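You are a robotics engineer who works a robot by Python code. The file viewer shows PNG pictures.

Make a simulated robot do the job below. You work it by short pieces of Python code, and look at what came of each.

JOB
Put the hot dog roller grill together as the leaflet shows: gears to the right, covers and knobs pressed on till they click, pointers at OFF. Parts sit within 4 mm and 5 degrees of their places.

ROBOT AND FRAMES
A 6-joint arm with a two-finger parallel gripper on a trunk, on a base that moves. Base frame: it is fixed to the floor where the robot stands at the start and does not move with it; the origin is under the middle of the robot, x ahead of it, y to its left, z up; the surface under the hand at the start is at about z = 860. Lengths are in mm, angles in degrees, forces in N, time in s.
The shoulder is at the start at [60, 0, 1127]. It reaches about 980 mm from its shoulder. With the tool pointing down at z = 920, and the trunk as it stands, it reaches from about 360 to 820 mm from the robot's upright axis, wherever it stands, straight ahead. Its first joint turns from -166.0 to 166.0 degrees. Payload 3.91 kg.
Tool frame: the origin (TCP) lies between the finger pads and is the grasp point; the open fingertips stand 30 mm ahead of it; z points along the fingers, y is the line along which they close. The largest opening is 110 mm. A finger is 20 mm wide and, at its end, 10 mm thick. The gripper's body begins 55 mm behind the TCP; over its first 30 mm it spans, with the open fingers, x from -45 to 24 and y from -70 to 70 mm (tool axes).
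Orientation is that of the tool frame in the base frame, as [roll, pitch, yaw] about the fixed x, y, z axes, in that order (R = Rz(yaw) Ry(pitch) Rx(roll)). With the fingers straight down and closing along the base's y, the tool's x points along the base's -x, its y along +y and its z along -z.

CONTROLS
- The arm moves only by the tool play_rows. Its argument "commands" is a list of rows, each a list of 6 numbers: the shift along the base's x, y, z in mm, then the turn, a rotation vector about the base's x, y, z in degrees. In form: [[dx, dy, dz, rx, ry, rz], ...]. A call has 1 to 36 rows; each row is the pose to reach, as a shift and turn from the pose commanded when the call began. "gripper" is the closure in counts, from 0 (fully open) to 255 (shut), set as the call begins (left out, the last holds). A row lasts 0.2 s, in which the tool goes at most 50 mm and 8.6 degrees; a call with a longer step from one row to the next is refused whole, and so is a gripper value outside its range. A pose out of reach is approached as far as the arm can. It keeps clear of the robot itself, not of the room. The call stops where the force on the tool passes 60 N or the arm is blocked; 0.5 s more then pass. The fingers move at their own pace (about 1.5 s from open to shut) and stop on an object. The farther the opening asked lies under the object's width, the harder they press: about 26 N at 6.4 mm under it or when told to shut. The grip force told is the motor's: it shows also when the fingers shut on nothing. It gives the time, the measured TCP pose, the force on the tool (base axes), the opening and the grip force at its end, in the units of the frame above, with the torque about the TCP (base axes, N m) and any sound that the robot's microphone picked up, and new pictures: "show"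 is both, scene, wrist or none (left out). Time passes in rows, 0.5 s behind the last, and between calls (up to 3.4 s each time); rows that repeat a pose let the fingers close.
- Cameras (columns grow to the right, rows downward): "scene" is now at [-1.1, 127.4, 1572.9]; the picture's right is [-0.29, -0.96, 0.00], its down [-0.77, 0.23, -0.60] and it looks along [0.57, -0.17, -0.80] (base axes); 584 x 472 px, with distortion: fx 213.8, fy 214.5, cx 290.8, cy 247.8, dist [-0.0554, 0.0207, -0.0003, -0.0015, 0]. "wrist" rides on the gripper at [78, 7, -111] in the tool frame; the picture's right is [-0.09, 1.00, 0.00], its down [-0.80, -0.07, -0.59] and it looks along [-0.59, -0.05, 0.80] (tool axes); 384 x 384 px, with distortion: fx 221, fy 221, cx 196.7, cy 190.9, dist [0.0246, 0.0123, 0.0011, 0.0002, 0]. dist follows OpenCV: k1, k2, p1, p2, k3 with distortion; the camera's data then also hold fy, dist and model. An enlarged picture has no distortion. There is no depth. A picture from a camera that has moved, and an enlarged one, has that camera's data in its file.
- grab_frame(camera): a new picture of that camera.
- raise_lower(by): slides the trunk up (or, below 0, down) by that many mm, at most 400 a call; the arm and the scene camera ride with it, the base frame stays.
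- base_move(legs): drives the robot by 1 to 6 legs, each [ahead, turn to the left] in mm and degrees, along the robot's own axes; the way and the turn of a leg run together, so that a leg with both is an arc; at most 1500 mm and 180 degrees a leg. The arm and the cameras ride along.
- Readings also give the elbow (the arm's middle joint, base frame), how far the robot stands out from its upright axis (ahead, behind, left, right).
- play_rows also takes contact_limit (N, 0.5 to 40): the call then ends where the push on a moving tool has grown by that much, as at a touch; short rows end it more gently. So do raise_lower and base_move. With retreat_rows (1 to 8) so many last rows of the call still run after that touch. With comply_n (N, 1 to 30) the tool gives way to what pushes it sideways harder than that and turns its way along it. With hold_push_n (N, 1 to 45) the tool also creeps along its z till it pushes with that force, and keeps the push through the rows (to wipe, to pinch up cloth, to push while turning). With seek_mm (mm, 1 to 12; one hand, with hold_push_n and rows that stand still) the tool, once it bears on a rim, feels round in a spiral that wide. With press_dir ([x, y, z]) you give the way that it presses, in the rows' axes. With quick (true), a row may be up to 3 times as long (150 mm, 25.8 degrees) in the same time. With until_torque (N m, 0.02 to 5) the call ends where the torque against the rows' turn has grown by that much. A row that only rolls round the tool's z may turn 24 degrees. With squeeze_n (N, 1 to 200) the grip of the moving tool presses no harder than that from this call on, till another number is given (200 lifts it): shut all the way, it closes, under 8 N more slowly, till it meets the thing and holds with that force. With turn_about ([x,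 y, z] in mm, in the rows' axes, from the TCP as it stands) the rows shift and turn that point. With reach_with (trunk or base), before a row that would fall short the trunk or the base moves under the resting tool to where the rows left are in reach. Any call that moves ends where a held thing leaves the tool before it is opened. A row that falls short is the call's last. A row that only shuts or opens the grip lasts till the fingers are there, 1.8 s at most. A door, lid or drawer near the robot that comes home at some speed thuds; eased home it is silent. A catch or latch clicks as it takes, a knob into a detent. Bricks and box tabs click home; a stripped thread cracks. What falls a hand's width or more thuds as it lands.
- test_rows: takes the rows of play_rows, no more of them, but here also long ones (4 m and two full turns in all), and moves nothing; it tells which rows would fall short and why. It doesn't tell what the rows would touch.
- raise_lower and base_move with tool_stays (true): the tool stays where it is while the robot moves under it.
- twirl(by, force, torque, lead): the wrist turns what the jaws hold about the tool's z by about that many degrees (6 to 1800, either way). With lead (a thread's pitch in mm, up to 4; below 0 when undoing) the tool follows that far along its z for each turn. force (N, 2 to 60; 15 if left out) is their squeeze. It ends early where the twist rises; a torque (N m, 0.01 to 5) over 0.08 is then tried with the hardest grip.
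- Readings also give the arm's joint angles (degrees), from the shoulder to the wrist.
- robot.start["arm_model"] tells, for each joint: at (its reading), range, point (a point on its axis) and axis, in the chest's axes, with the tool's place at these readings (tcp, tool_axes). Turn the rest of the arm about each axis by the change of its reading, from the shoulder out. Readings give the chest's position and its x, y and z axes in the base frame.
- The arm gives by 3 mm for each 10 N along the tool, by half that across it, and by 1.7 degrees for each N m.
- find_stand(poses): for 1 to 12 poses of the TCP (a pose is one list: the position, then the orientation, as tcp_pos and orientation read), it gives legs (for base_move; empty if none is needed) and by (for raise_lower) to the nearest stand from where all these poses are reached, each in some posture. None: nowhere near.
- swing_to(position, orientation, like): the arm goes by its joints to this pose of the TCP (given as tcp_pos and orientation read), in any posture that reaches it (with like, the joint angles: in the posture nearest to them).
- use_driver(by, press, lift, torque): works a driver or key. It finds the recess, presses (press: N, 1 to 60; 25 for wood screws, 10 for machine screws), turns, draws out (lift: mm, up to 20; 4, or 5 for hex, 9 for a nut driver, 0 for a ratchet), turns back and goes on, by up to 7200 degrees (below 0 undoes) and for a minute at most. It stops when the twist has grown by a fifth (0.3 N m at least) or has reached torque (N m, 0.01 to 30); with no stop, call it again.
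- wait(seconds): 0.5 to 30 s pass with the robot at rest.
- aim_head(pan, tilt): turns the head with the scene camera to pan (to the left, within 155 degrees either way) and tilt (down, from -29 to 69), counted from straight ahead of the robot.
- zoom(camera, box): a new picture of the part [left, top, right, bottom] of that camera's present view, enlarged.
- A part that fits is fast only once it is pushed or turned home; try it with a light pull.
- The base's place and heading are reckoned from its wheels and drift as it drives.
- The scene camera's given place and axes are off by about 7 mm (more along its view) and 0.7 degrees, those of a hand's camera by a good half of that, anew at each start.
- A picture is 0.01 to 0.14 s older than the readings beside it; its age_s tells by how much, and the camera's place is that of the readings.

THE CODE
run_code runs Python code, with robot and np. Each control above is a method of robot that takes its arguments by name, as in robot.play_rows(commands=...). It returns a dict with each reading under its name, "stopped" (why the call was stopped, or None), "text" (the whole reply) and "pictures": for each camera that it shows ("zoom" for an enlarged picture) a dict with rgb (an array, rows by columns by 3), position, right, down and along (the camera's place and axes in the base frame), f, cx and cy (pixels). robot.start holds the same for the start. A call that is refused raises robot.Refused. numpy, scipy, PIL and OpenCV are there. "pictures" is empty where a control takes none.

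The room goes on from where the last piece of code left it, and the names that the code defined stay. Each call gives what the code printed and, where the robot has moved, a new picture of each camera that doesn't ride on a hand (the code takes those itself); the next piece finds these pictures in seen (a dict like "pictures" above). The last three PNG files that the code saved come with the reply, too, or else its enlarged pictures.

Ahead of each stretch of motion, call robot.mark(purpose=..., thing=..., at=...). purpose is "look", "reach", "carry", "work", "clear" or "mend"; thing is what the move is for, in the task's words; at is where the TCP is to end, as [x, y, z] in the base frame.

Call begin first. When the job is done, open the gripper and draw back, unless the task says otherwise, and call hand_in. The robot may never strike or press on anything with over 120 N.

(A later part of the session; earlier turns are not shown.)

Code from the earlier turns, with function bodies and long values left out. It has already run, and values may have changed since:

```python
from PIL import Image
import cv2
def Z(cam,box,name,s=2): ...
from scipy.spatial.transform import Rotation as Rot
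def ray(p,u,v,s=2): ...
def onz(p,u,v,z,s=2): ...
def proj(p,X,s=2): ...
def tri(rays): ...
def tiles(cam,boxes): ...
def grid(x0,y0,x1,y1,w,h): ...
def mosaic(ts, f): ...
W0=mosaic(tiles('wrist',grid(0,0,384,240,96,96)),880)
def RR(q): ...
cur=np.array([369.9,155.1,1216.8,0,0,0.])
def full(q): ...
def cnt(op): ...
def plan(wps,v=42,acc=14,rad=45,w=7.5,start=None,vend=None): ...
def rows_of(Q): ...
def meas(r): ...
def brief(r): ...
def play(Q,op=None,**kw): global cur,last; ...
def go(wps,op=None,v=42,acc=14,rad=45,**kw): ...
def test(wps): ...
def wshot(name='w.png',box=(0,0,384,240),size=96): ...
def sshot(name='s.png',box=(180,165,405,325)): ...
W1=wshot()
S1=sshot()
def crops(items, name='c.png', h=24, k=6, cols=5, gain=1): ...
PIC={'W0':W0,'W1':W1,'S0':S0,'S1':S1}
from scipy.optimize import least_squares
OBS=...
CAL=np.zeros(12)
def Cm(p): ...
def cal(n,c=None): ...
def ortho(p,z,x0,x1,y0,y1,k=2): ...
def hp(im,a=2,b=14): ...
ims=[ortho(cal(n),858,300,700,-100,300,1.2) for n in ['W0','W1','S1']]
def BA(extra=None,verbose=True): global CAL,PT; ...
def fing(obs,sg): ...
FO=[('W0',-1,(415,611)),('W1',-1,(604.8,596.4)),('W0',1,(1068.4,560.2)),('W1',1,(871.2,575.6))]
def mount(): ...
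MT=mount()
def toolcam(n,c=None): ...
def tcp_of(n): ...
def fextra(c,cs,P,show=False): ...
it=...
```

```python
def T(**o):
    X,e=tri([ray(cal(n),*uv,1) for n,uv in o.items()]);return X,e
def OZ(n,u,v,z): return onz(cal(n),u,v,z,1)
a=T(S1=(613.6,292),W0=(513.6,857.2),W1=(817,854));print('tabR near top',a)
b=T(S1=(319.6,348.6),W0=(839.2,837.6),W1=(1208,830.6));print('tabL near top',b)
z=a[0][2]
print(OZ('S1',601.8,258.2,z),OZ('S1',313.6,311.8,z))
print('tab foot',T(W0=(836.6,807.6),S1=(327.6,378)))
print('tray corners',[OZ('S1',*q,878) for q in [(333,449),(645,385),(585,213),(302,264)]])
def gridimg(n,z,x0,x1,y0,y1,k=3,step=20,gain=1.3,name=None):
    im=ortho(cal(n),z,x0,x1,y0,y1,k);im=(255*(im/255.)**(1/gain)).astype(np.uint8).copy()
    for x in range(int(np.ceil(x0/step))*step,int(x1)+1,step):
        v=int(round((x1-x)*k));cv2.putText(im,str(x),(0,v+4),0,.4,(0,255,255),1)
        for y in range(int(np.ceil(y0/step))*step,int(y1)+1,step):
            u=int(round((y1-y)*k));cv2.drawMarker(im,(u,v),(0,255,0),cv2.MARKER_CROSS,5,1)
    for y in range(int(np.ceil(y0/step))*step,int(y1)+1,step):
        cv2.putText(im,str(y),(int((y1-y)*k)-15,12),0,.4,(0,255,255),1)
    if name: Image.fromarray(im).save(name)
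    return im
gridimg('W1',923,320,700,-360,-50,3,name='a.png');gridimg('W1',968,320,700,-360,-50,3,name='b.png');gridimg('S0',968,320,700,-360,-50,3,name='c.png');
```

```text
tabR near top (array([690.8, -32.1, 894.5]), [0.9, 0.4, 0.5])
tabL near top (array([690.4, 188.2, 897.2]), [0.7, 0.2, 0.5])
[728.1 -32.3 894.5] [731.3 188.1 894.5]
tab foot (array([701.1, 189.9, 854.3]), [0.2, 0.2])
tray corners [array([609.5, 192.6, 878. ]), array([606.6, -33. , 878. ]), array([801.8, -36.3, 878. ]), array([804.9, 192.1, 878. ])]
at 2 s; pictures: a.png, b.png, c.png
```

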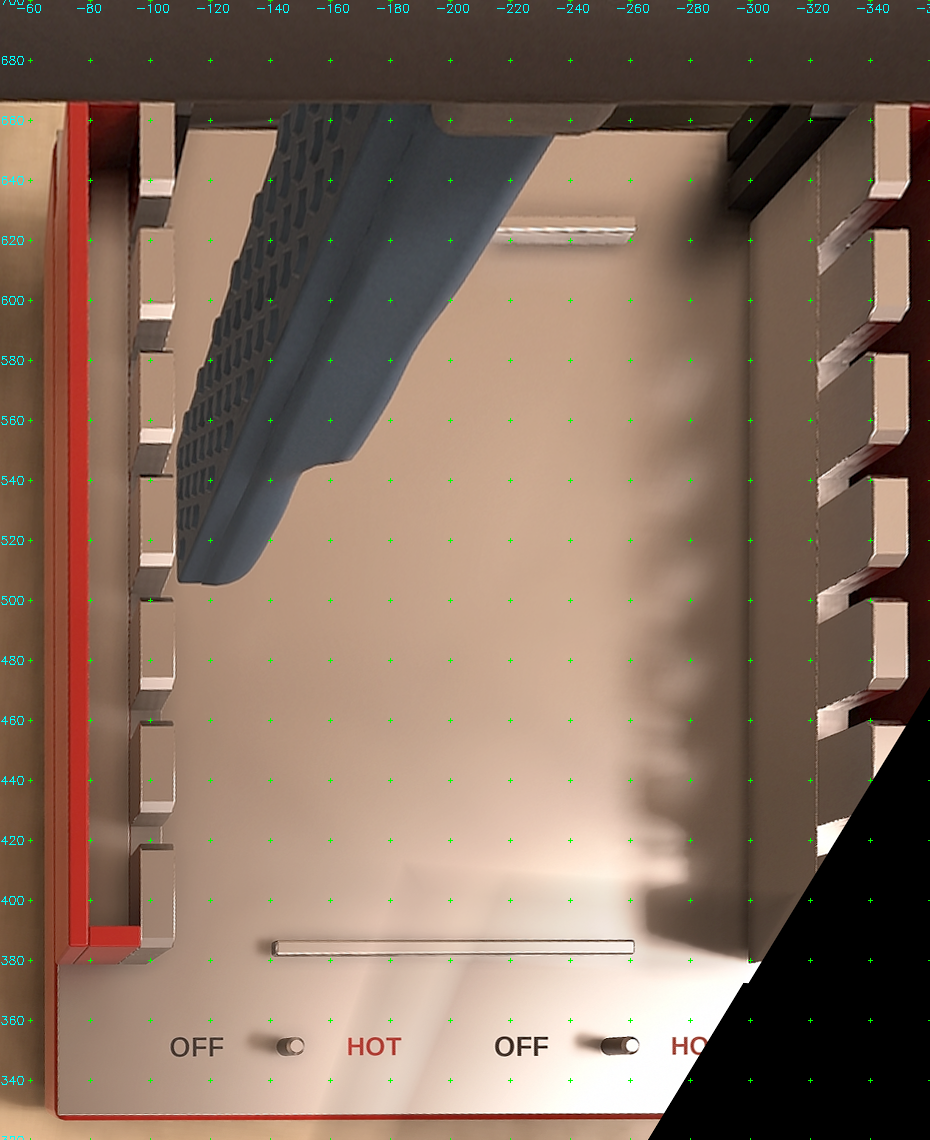

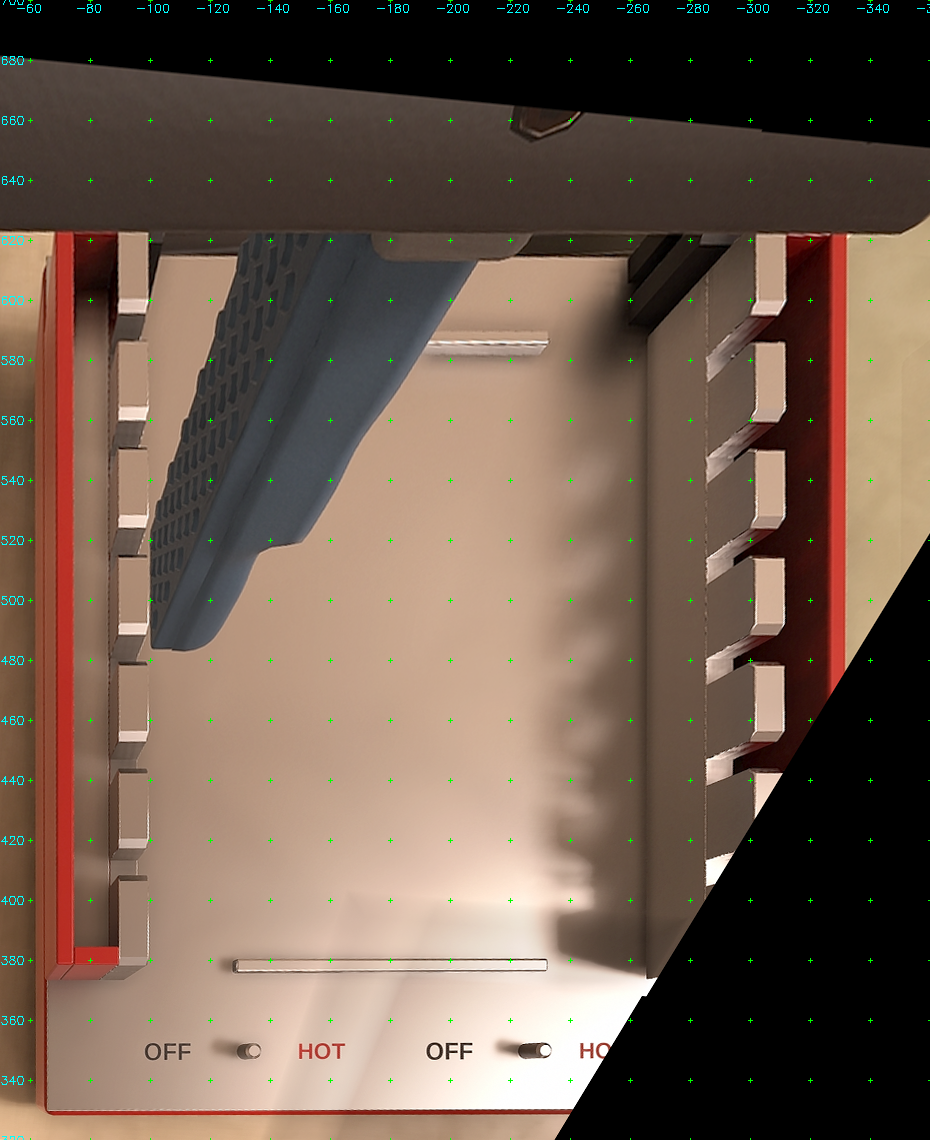

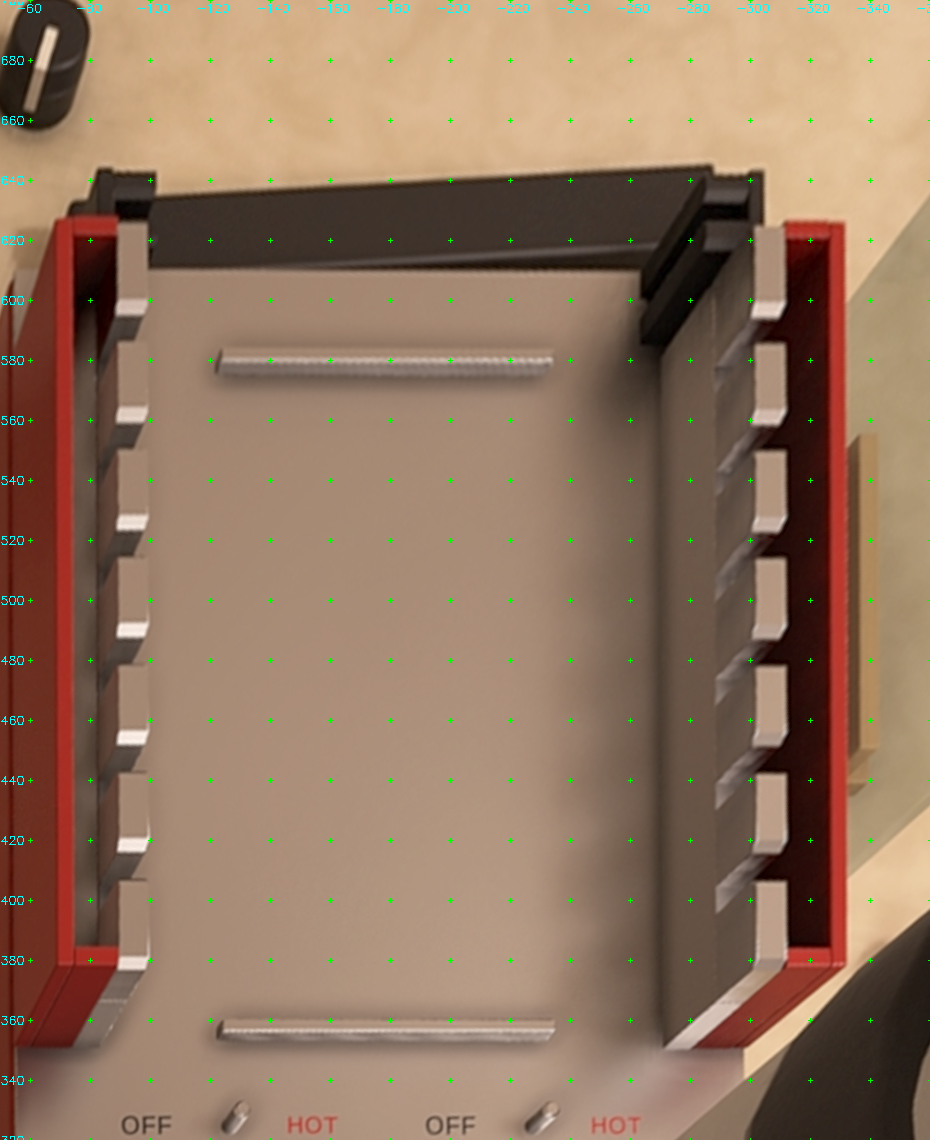

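```python
robot.mark(purpose='reach',thing='drip tray (by its right tab)',at=[709,-32,898])
r=go([[690,-33,1015]])
PIC['W2']=W2=wshot();PIC['S2']=S2=sshot()
```

```text
t 5.1 pose [ 689.   -32.3 1013.8    0.1   -0.     0.1] F [0.2, -0.2, -0.2] T [0.01, 0.02, 0.0] op 39.9 g 0.1 stop: None {"joints allow a turn about the tool's z of": [170.0, -170.0]}
at 5 s; pictures: scene, w.png, s.png
```

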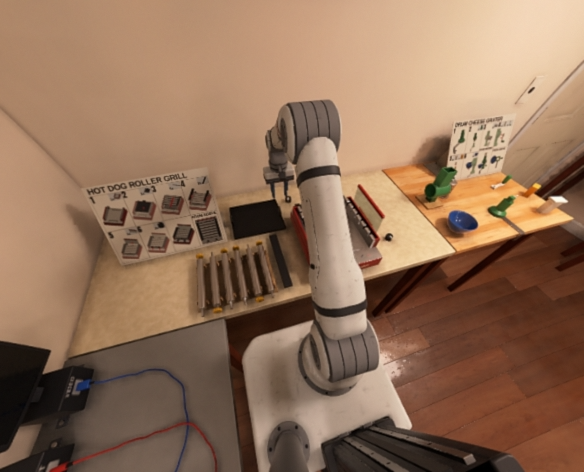

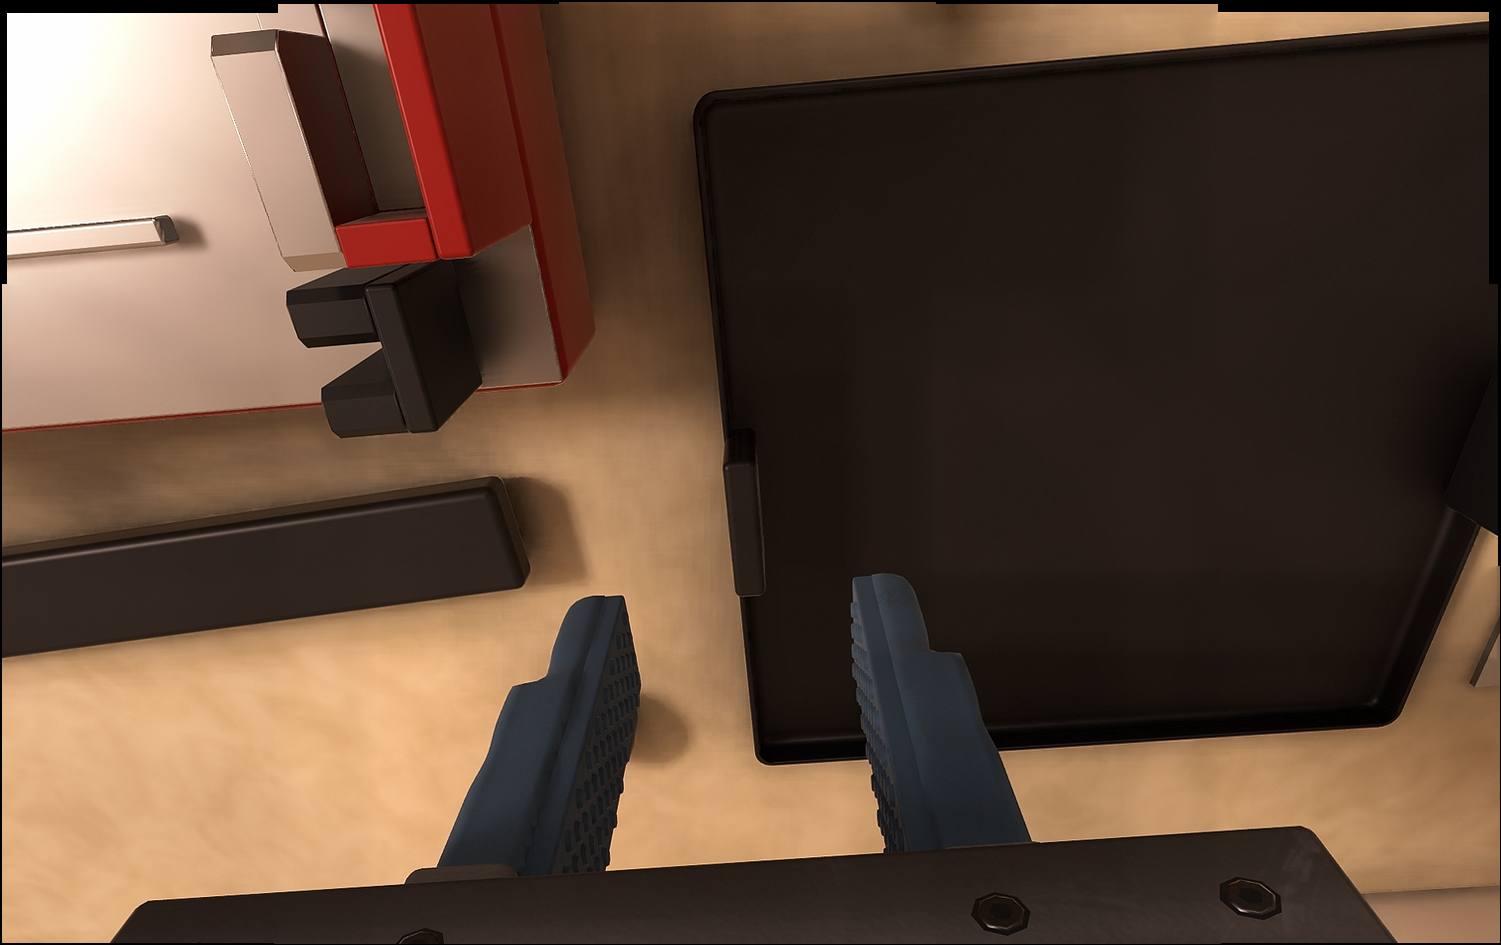

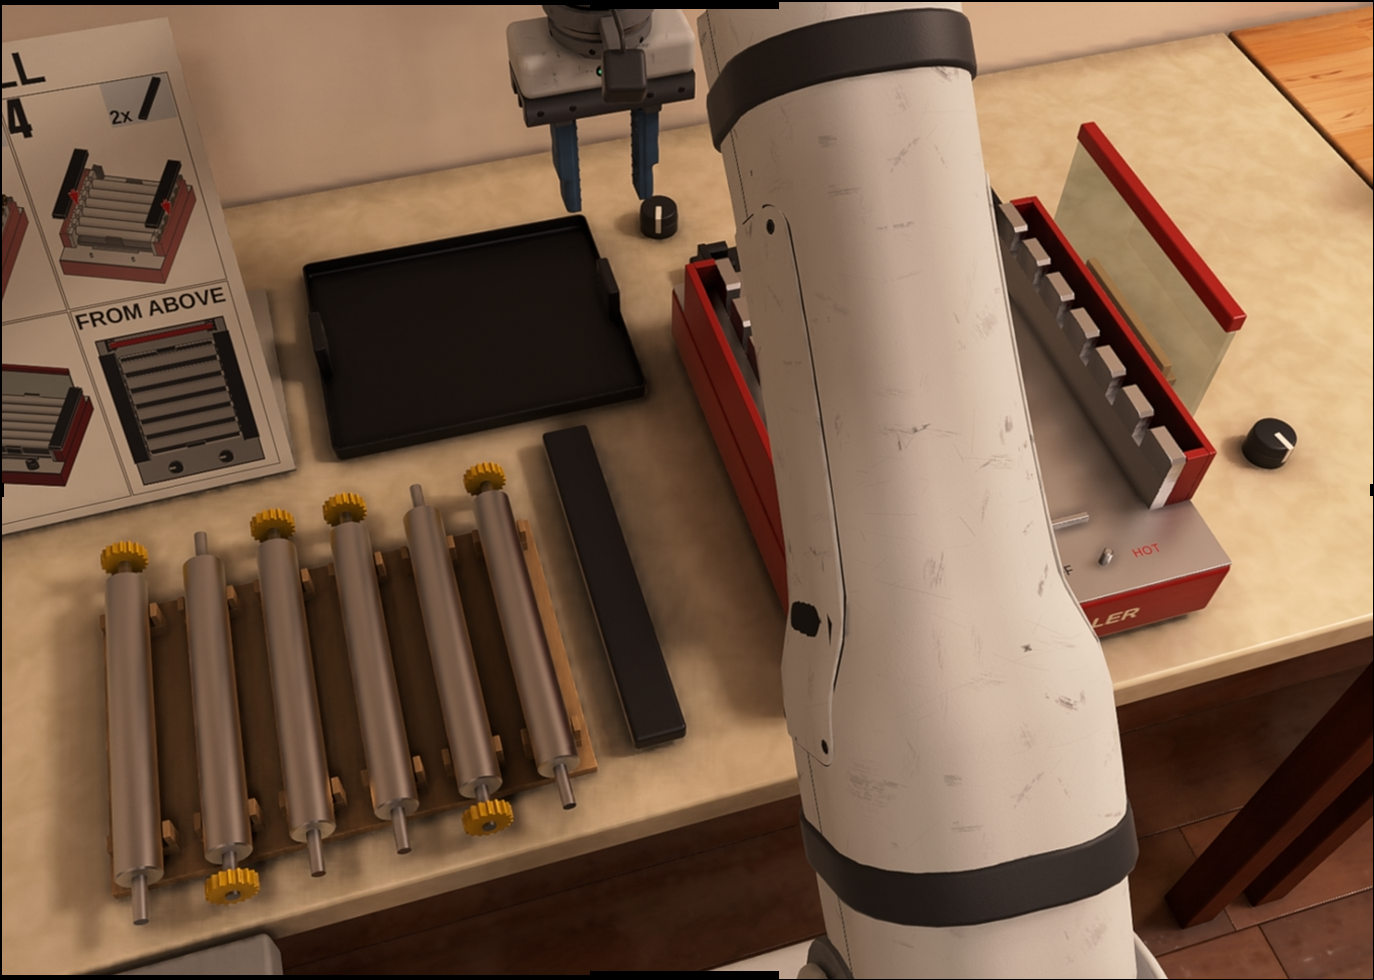

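```python
it=[(W2,468,257,'wRL'),(S1,685,264,'wRL'),(W0,400,873,'wRL'),(W2,560,381,'dRL'),(S1,673,291,'dRL'),(W0,436,852,'dRL'),(W2,741,464,'tab'),(W2,751,595,'tabf'),(W2,490,485,'cov'),
(W2,213,56,'tooth'),(W1,671,831,'tooth'),(W2,277,52,'tooth'),(W1,692,830,'tooth'),(S2,728,288,'tooth'),(W2,705,100,'tray')]
crops(it,'a.png',cols=3,gain=1.8)
gridimg('W2',874,590,830,-260,210,3,gain=2,name='b.png');
```

```text
at 5 s; pictures: a.png, b.png
```

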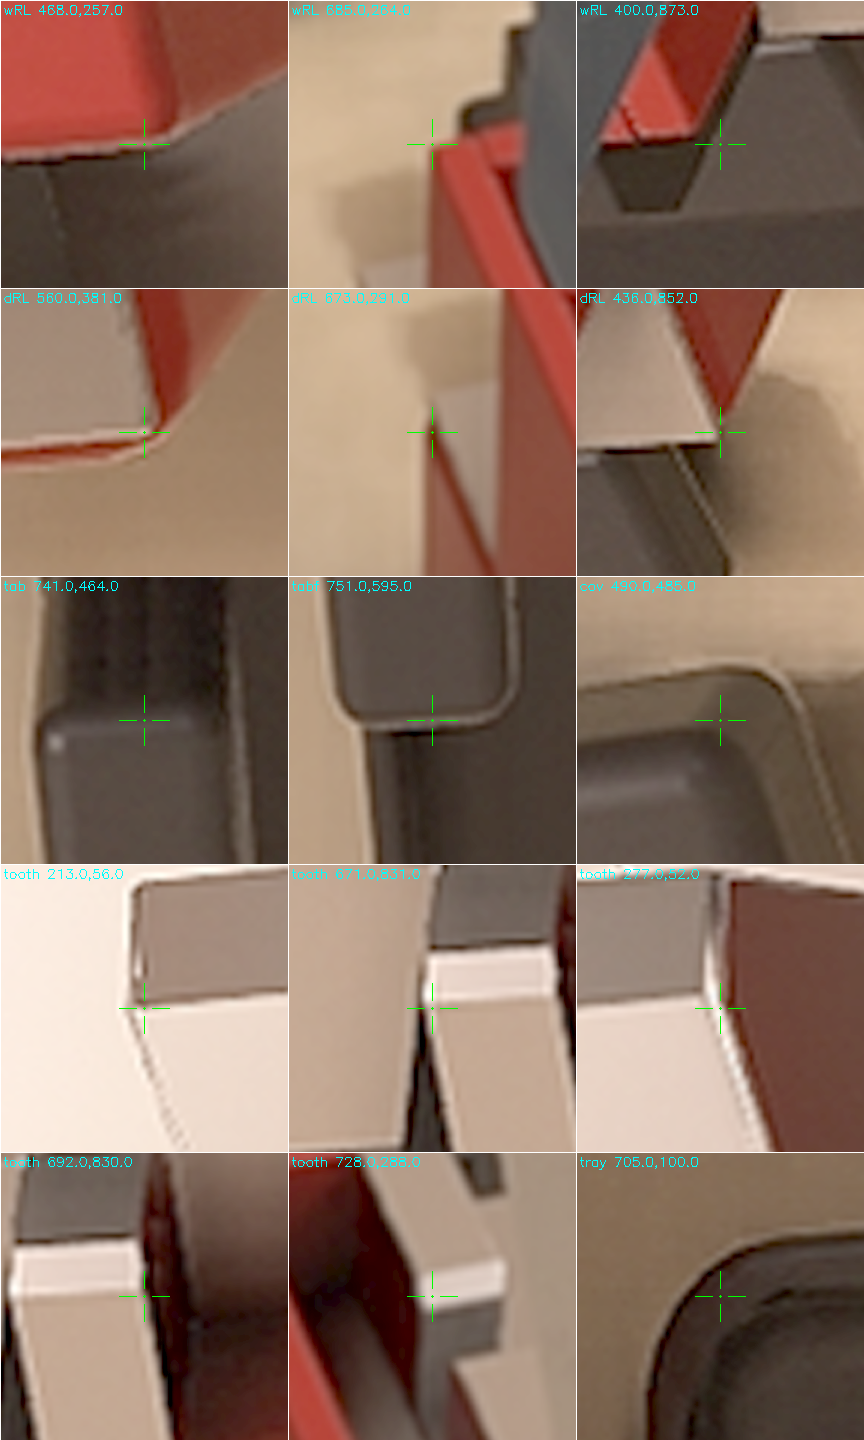

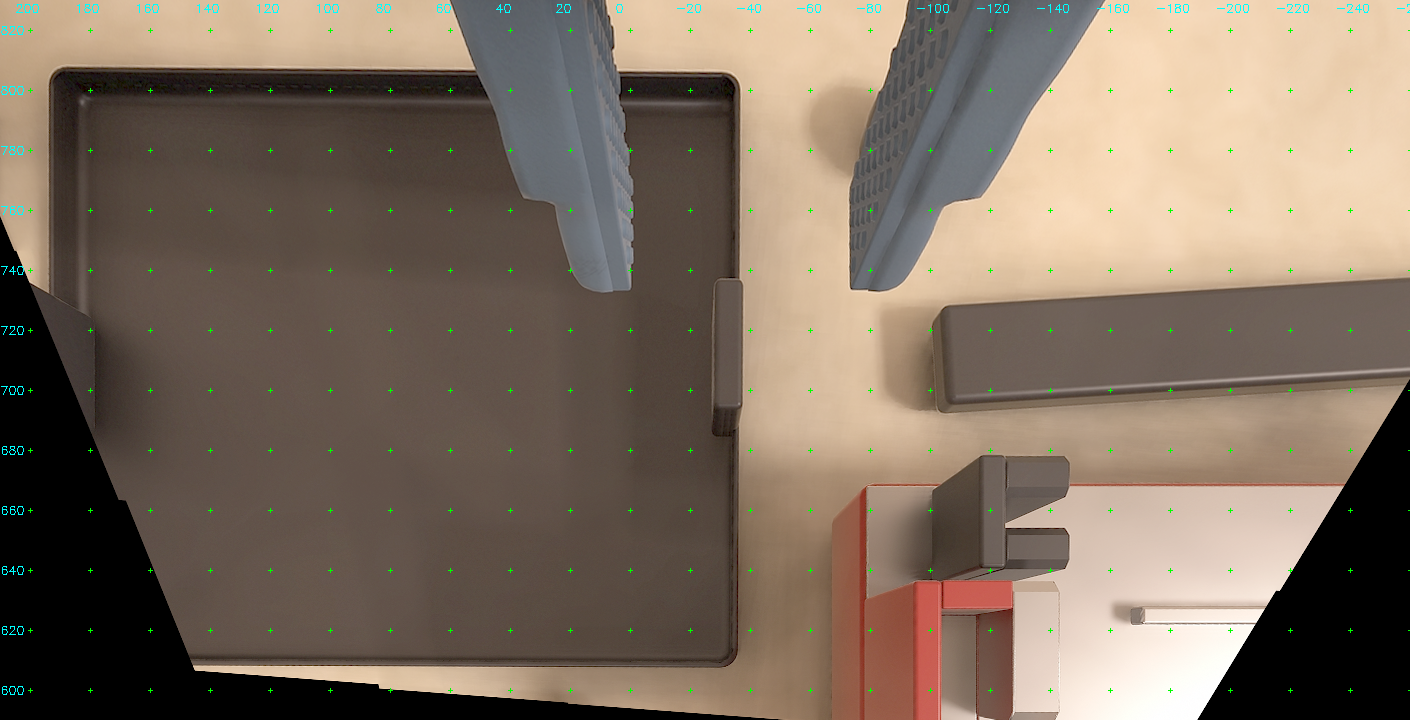

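```python
OBS.update({'wRL':{'W2':(471,256),'S1':(685,264.8),'W0':(396,871.7)},
'dRL':{'W2':(561.8,381.3),'W0':(435.8,853.2)},
'tab':{'W2':(739.3,463.8),'S1':(613.6,292),'W0':(513.6,857.2),'W1':(817,854)},
'tooth7':{'W2':(243.5,54.5),'W1':(680.6,829.4),'S2':(732.7,283.3)}})
MT=mount();BA(fextra)
z=PT['tab'][2];print(OZ('W2',750,595.5,z))
def edge(n,z,p0,p1,w=5,N=25,sign=0,pick='max'):
    # edge near the line p0-p1 (xy) on plane z; returns points
    p=cal(n);g=np.log(p['rgb'].astype(np.float32).mean(2)+15);p0=np.array(p0,float);p1=np.array(p1,float)
    d=(p1-p0)/np.linalg.norm(p1-p0);nr=np.array([-d[1],d[0]]);s=np.arange(-w,w,.1);out=[]
    for t in np.linspace(0,1,N):
        pr=0
        for e in (-1,-.5,0,.5,1):
            P=p0+t*(p1-p0)+e*d+s[:,None]*nr
            uv=proj(p,np.c_[P,np.full(len(s),z)],1).astype(np.float32)
            pr=pr+cv2.remap(g,uv[None,:,0],uv[None,:,1],cv2.INTER_LINEAR)[0]
        gr=np.gradient(cv2.GaussianBlur(pr[None],(0,0),2)[0]);gr=np.abs(gr) if sign==0 else gr*sign
        out.append(p0+t*(p1-p0)+s[np.argmax(gr)]*nr)
    out=np.array(out);t=(out-p0)@d;o=(out-p0)@nr
    f=least_squares(lambda a:a[0]+a[1]*t-o,[np.median(o),0],loss='cauchy',f_scale=.2).x
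    L=np.linalg.norm(p1-p0);a=p0+f[0]*nr;b=p1+(f[0]+f[1]*L)*nr
    return a.round(1),b.round(1),round(float(np.degrees(np.arctan2(*(b-a)[::-1]))),2),round(float(np.median(np.abs(f[0]+f[1]*t-o))),2)
for z in (874,876):
    print(edge('W2',z,(608,-25),(609,140)),edge('W2',z,(807,60),(807,180)),edge('W2',z,(620,-36),(795,-36)),edge('W2',z,(745,193),(795,193)),sep='\n')
print('W0 near rim',edge('W0',862,(608,-25),(609,180)),edge('S1',862,(608,-25),(609,180)))
print('S1 far rim',edge('S1',876,(805,-25),(805,180)))
```

```text
deckFL [326.7 -71.2 918.7] {'W0': 0.5, 'W1': 0.6, 'S1': 0.1}
O1 [ 349.7 -111.7  920.8] {'W0': 0.5, 'W1': 0.6, 'S1': 0.4}
wallFLtop [377.7 -70.1 968.2] {'W0': 0.7, 'W1': 0.8, 'S1': 0.3}
shaftL [ 349.8 -147.6  931.7] {'W0': 0.5, 'W1': 0.9, 'S1': 0.2}
lk1 [613.2 238.6 875.3] {'W0': 0.2, 'W1': 0.1, 'S1': 0.2}
lk2 [611.5 319.7 875.7] {'W0': 0.4, 'W1': 0.1, 'S1': 0.3}
lk0 [610.1 228.9 871.1] {'W0': 0.4, 'W1': 0.2, 'S1': 0.2}
lk3 [608.5 328.4 871. ] {'W0': 0.1, 'W1': 0.1, 'S1': 0.2}
rackfr [517.   73.  866.7] {'W0': 0.1, 'W1': 0.2}
wRL [626.4 -69.4 966.9] {'W2': 1.1, 'S1': 0.6, 'W0': 0.7}
dRL [657.2 -69.6 919.4] {'W2': 0.3, 'W0': 0.1}
tab [687.3 -32.6 894.5] {'W2': 1.1, 'S1': 0.4, 'W0': 0.2, 'W1': 1.0}
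tooth7 [598.8 -95.  967.6] {'W2': 0.4, 'W1': 0.6, 'S2': 0.4}
CAL [0.98, 1.93, -3.48, 0.07, 1.03, -0.19, 1.94, 0.43, 0.98, -0.02, 0.04, -0.76] sd [0.18, 0.7, 0.76, 0.07, 0.04, 0.06, 2.33, 2.46, 1.62, 0.17, 0.16, 0.09]
[725.9 -32.8 894.5]
(array([606.8, -25. ]), array([607.3, 140. ]), 89.83, 0.03)
(array([804.8,  60. ]), array([805.3, 180. ]), 89.75, 0.03)
(array([620. , -36.9]), array([795. , -37.3]), -0.13, 0.04)
(array([745. , 191.7]), array([795. , 191.5]), -0.25, 0.03)
(array([606.8, -25. ]), array([607.3, 140. ]), 89.83, 0.02)
(array([803.2,  60. ]), array([803.8, 180. ]), 89.75, 0.03)
(array([620. , -36.8]), array([795. , -37.2]), -0.14, 0.04)
(array([745. , 190.1]), array([795. , 189.9]), -0.23, 0.03)
W0 near rim (array([607.5, -25. ]), array([608.1, 180. ]), 89.81, 0.13) (array([607.7, -25. ]), array([608.1, 180. ]), 89.89, 0.06)
S1 far rim (array([800.7, -25. ]), array([801.1, 180. ]), 89.89, 0.05)
at 5 s; pictures: none, as the robot has not moved
```

```python
print([tcp_of(n)[0] for n in ['W0','W1','W2']])
r=go([[706.5,-33,950,-0.2],[706.5,-33,899,-0.2]],op=26,rad=30)
r=play([cur],op=0)
PIC['W3']=W3=wshot();print(tcp_of('W3')[0])
```

```text
[array([ 369.5,  154.3, 1216.7]), array([ 419.6,  -50.5, 1148. ]), array([ 689. ,  -31. , 1014.4])]
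t 6.7 pose [706.6 -33.5 898.2   0.1  -0.    0.1] F [0.0, -0.2, -0.9] T [-0.01, 0.01, -0.01] op 26.0 g 0.0 stop: None {"joints allow a turn about the tool's z of": [170.0, -170.0]}
t 7.4 pose [706.9 -33.5 898.   -0.2   0.    0. ] F [-0.7, 0.3, -0.3] T [-0.02, -0.04, -0.09] op 9.0 g 26.5 stop: None {'mean force': [-0.02, 0.27, -0.04], "joints allow a turn about the tool's z of": [170.0, -170.0]}
[706.9 -33.3 897.7]
at 7 s; pictures: scene, w.png
```

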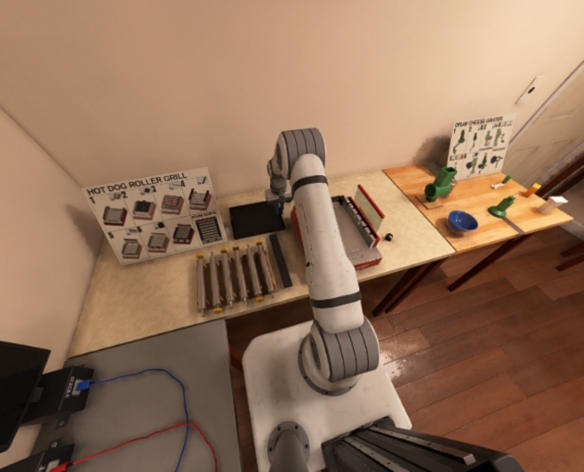

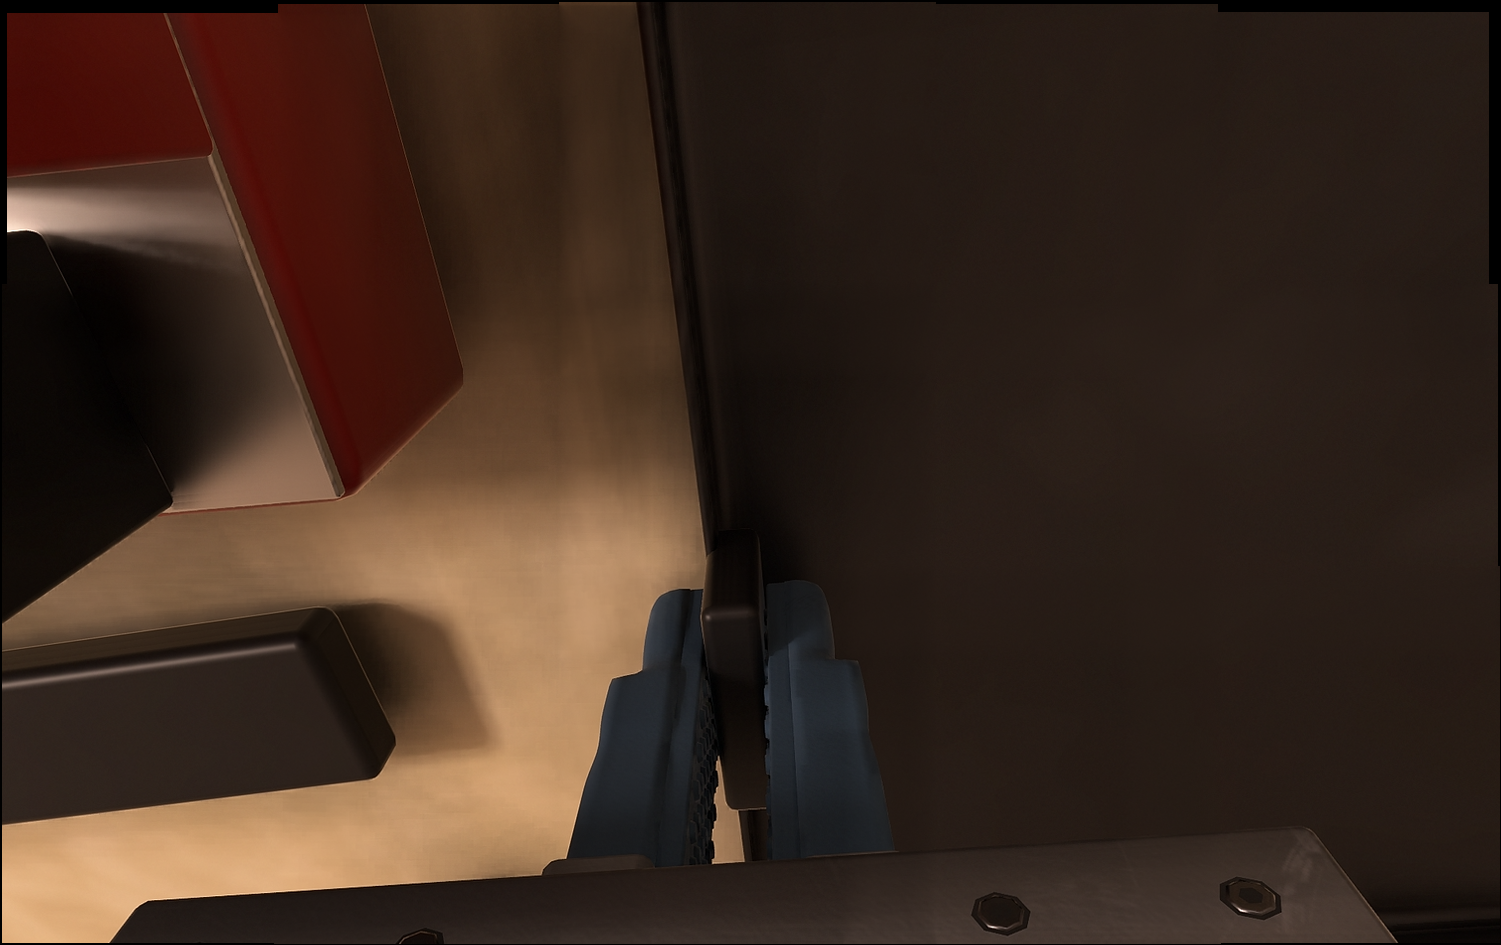

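```python
robot.mark(purpose='carry',thing='drip tray',at=[392,-202,958])
r=go([[706.5,-33,960,-0.2],[690,-36,1035,-4]],rad=40)
print(r['text'])
PIC['W4']=W4=wshot();PIC['S4']=S4=sshot(box=(180,135,405,295))
```

```text
t 9.1 pose [ 689.3  -34.3 1033.9   -4.     0.     0.2] F [0.1, 0.4, 0.4] T [-0.02, -0.02, 0.01] op 0.0 g 20.2 stop: stopped in row 7: the held thing left the tool; the commanded pose is now the measured one {"joints allow a turn about the tool's z of": [170.0, -170.0], 'heard': 'thud', 'stopped in row 7': 'the held thing left the tool; the commanded pose is now the measured one'}
clock: 9.1
tcp_pos: [689.3, -34.3, 1033.9]
orientation: [180.0, -0.2, 176.0]
ft_force: [0.1, 0.4, 0.4]
torque: [-0.02, -0.02, 0.01]
opening: 0.0
grasp_force: 20.2
joint angles: [3.1, 42.0, 0.0, 79.4, -0.2, 58.9, 1.0]
elbow: [353.8, -15.7, 1401.2]
joints allow a turn about the tool's z of: [170.0, -170.0]
trunk travel left (down, up): [-552.0, 58.0]
robot x, y, heading: [-0.8, 1.8, 0.1]
stands out: [736.0, 260.0, 263.0, 263.0]
chest position: [0.9, 0.1, 1127.5]
chest axes: [[1.0, 0.0, -0.0004], [0.0, 1.0, -0.0002], [0.0004, 0.0002, 1.0]]
head pan, tilt: [-16.8, 53.3]
heard: thud
stopped in row 7: the held thing left the tool; the commanded pose is now the measured one
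at 9 s; pictures: scene, w.png, s.png
```

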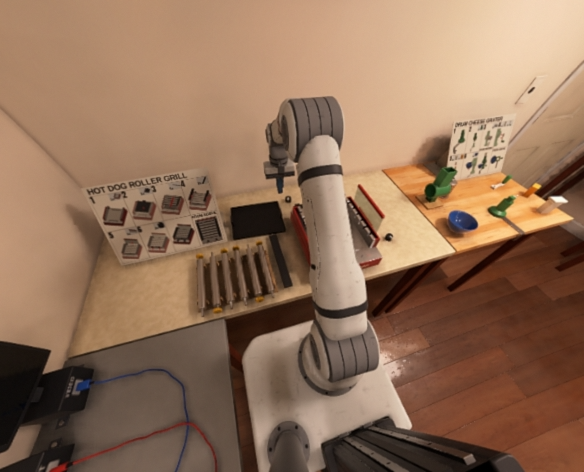

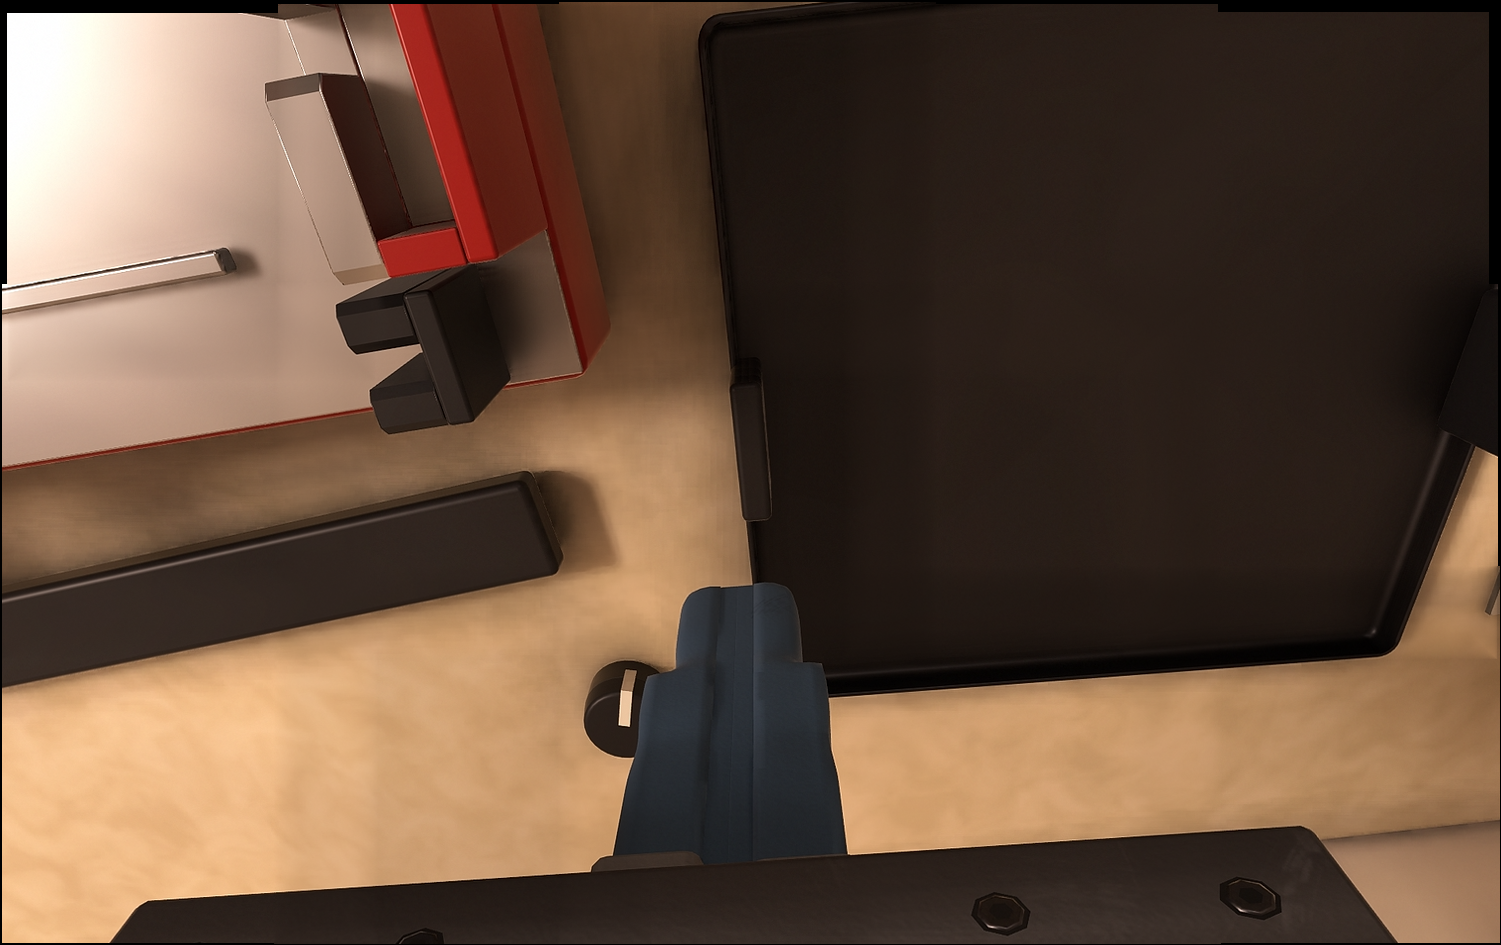

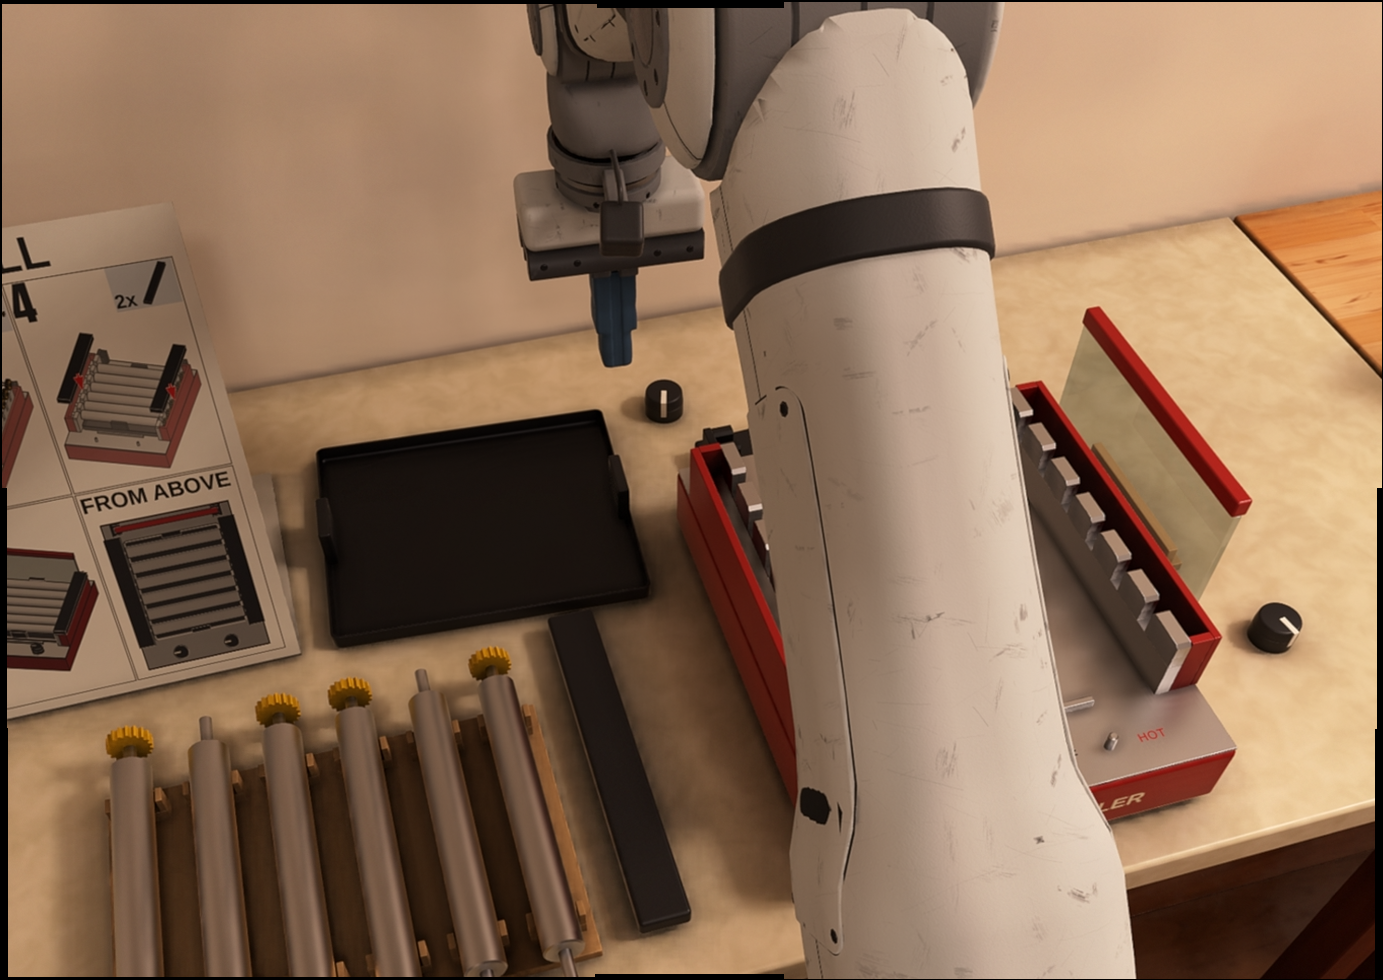

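```python
it=[(W4,493,260,'wRL'),(W4,581,373,'dRL'),(W3,342,496,'dRL'),(W4,295,95,'tooth7'),(W4,746,386,'tab'),(W4,759,519,'tab'),
(W4,625,691,'kn'),(W4,624,726,'kn'),(S4,664,391,'kn')]
crops(it,'a.png',cols=3,gain=1.8)
gridimg('W4',875,580,830,-260,210,3,gain=2,name='b.png');
print(OZ('W4',746,386,894.5),OZ('W4',759,519,894.5),tcp_of('W4')[0])
print('wall',OZ('S4',240,391,860),OZ('S4',1225,219,860))
o,d=ray(cal('S4'),173,203,1);print('leaflet top right',o+d*(221-o[1])/d[1])
```

```text
[672.7 -32.2 894.5] [710.5 -34.3 894.5] [ 690.   -34.5 1032. ]
wall [905.9 238.6 860. ] [ 906.  -689.6  860. ]
leaflet top right [ 750.6  221.  1126.4]
at 9 s; pictures: a.png, b.png
```

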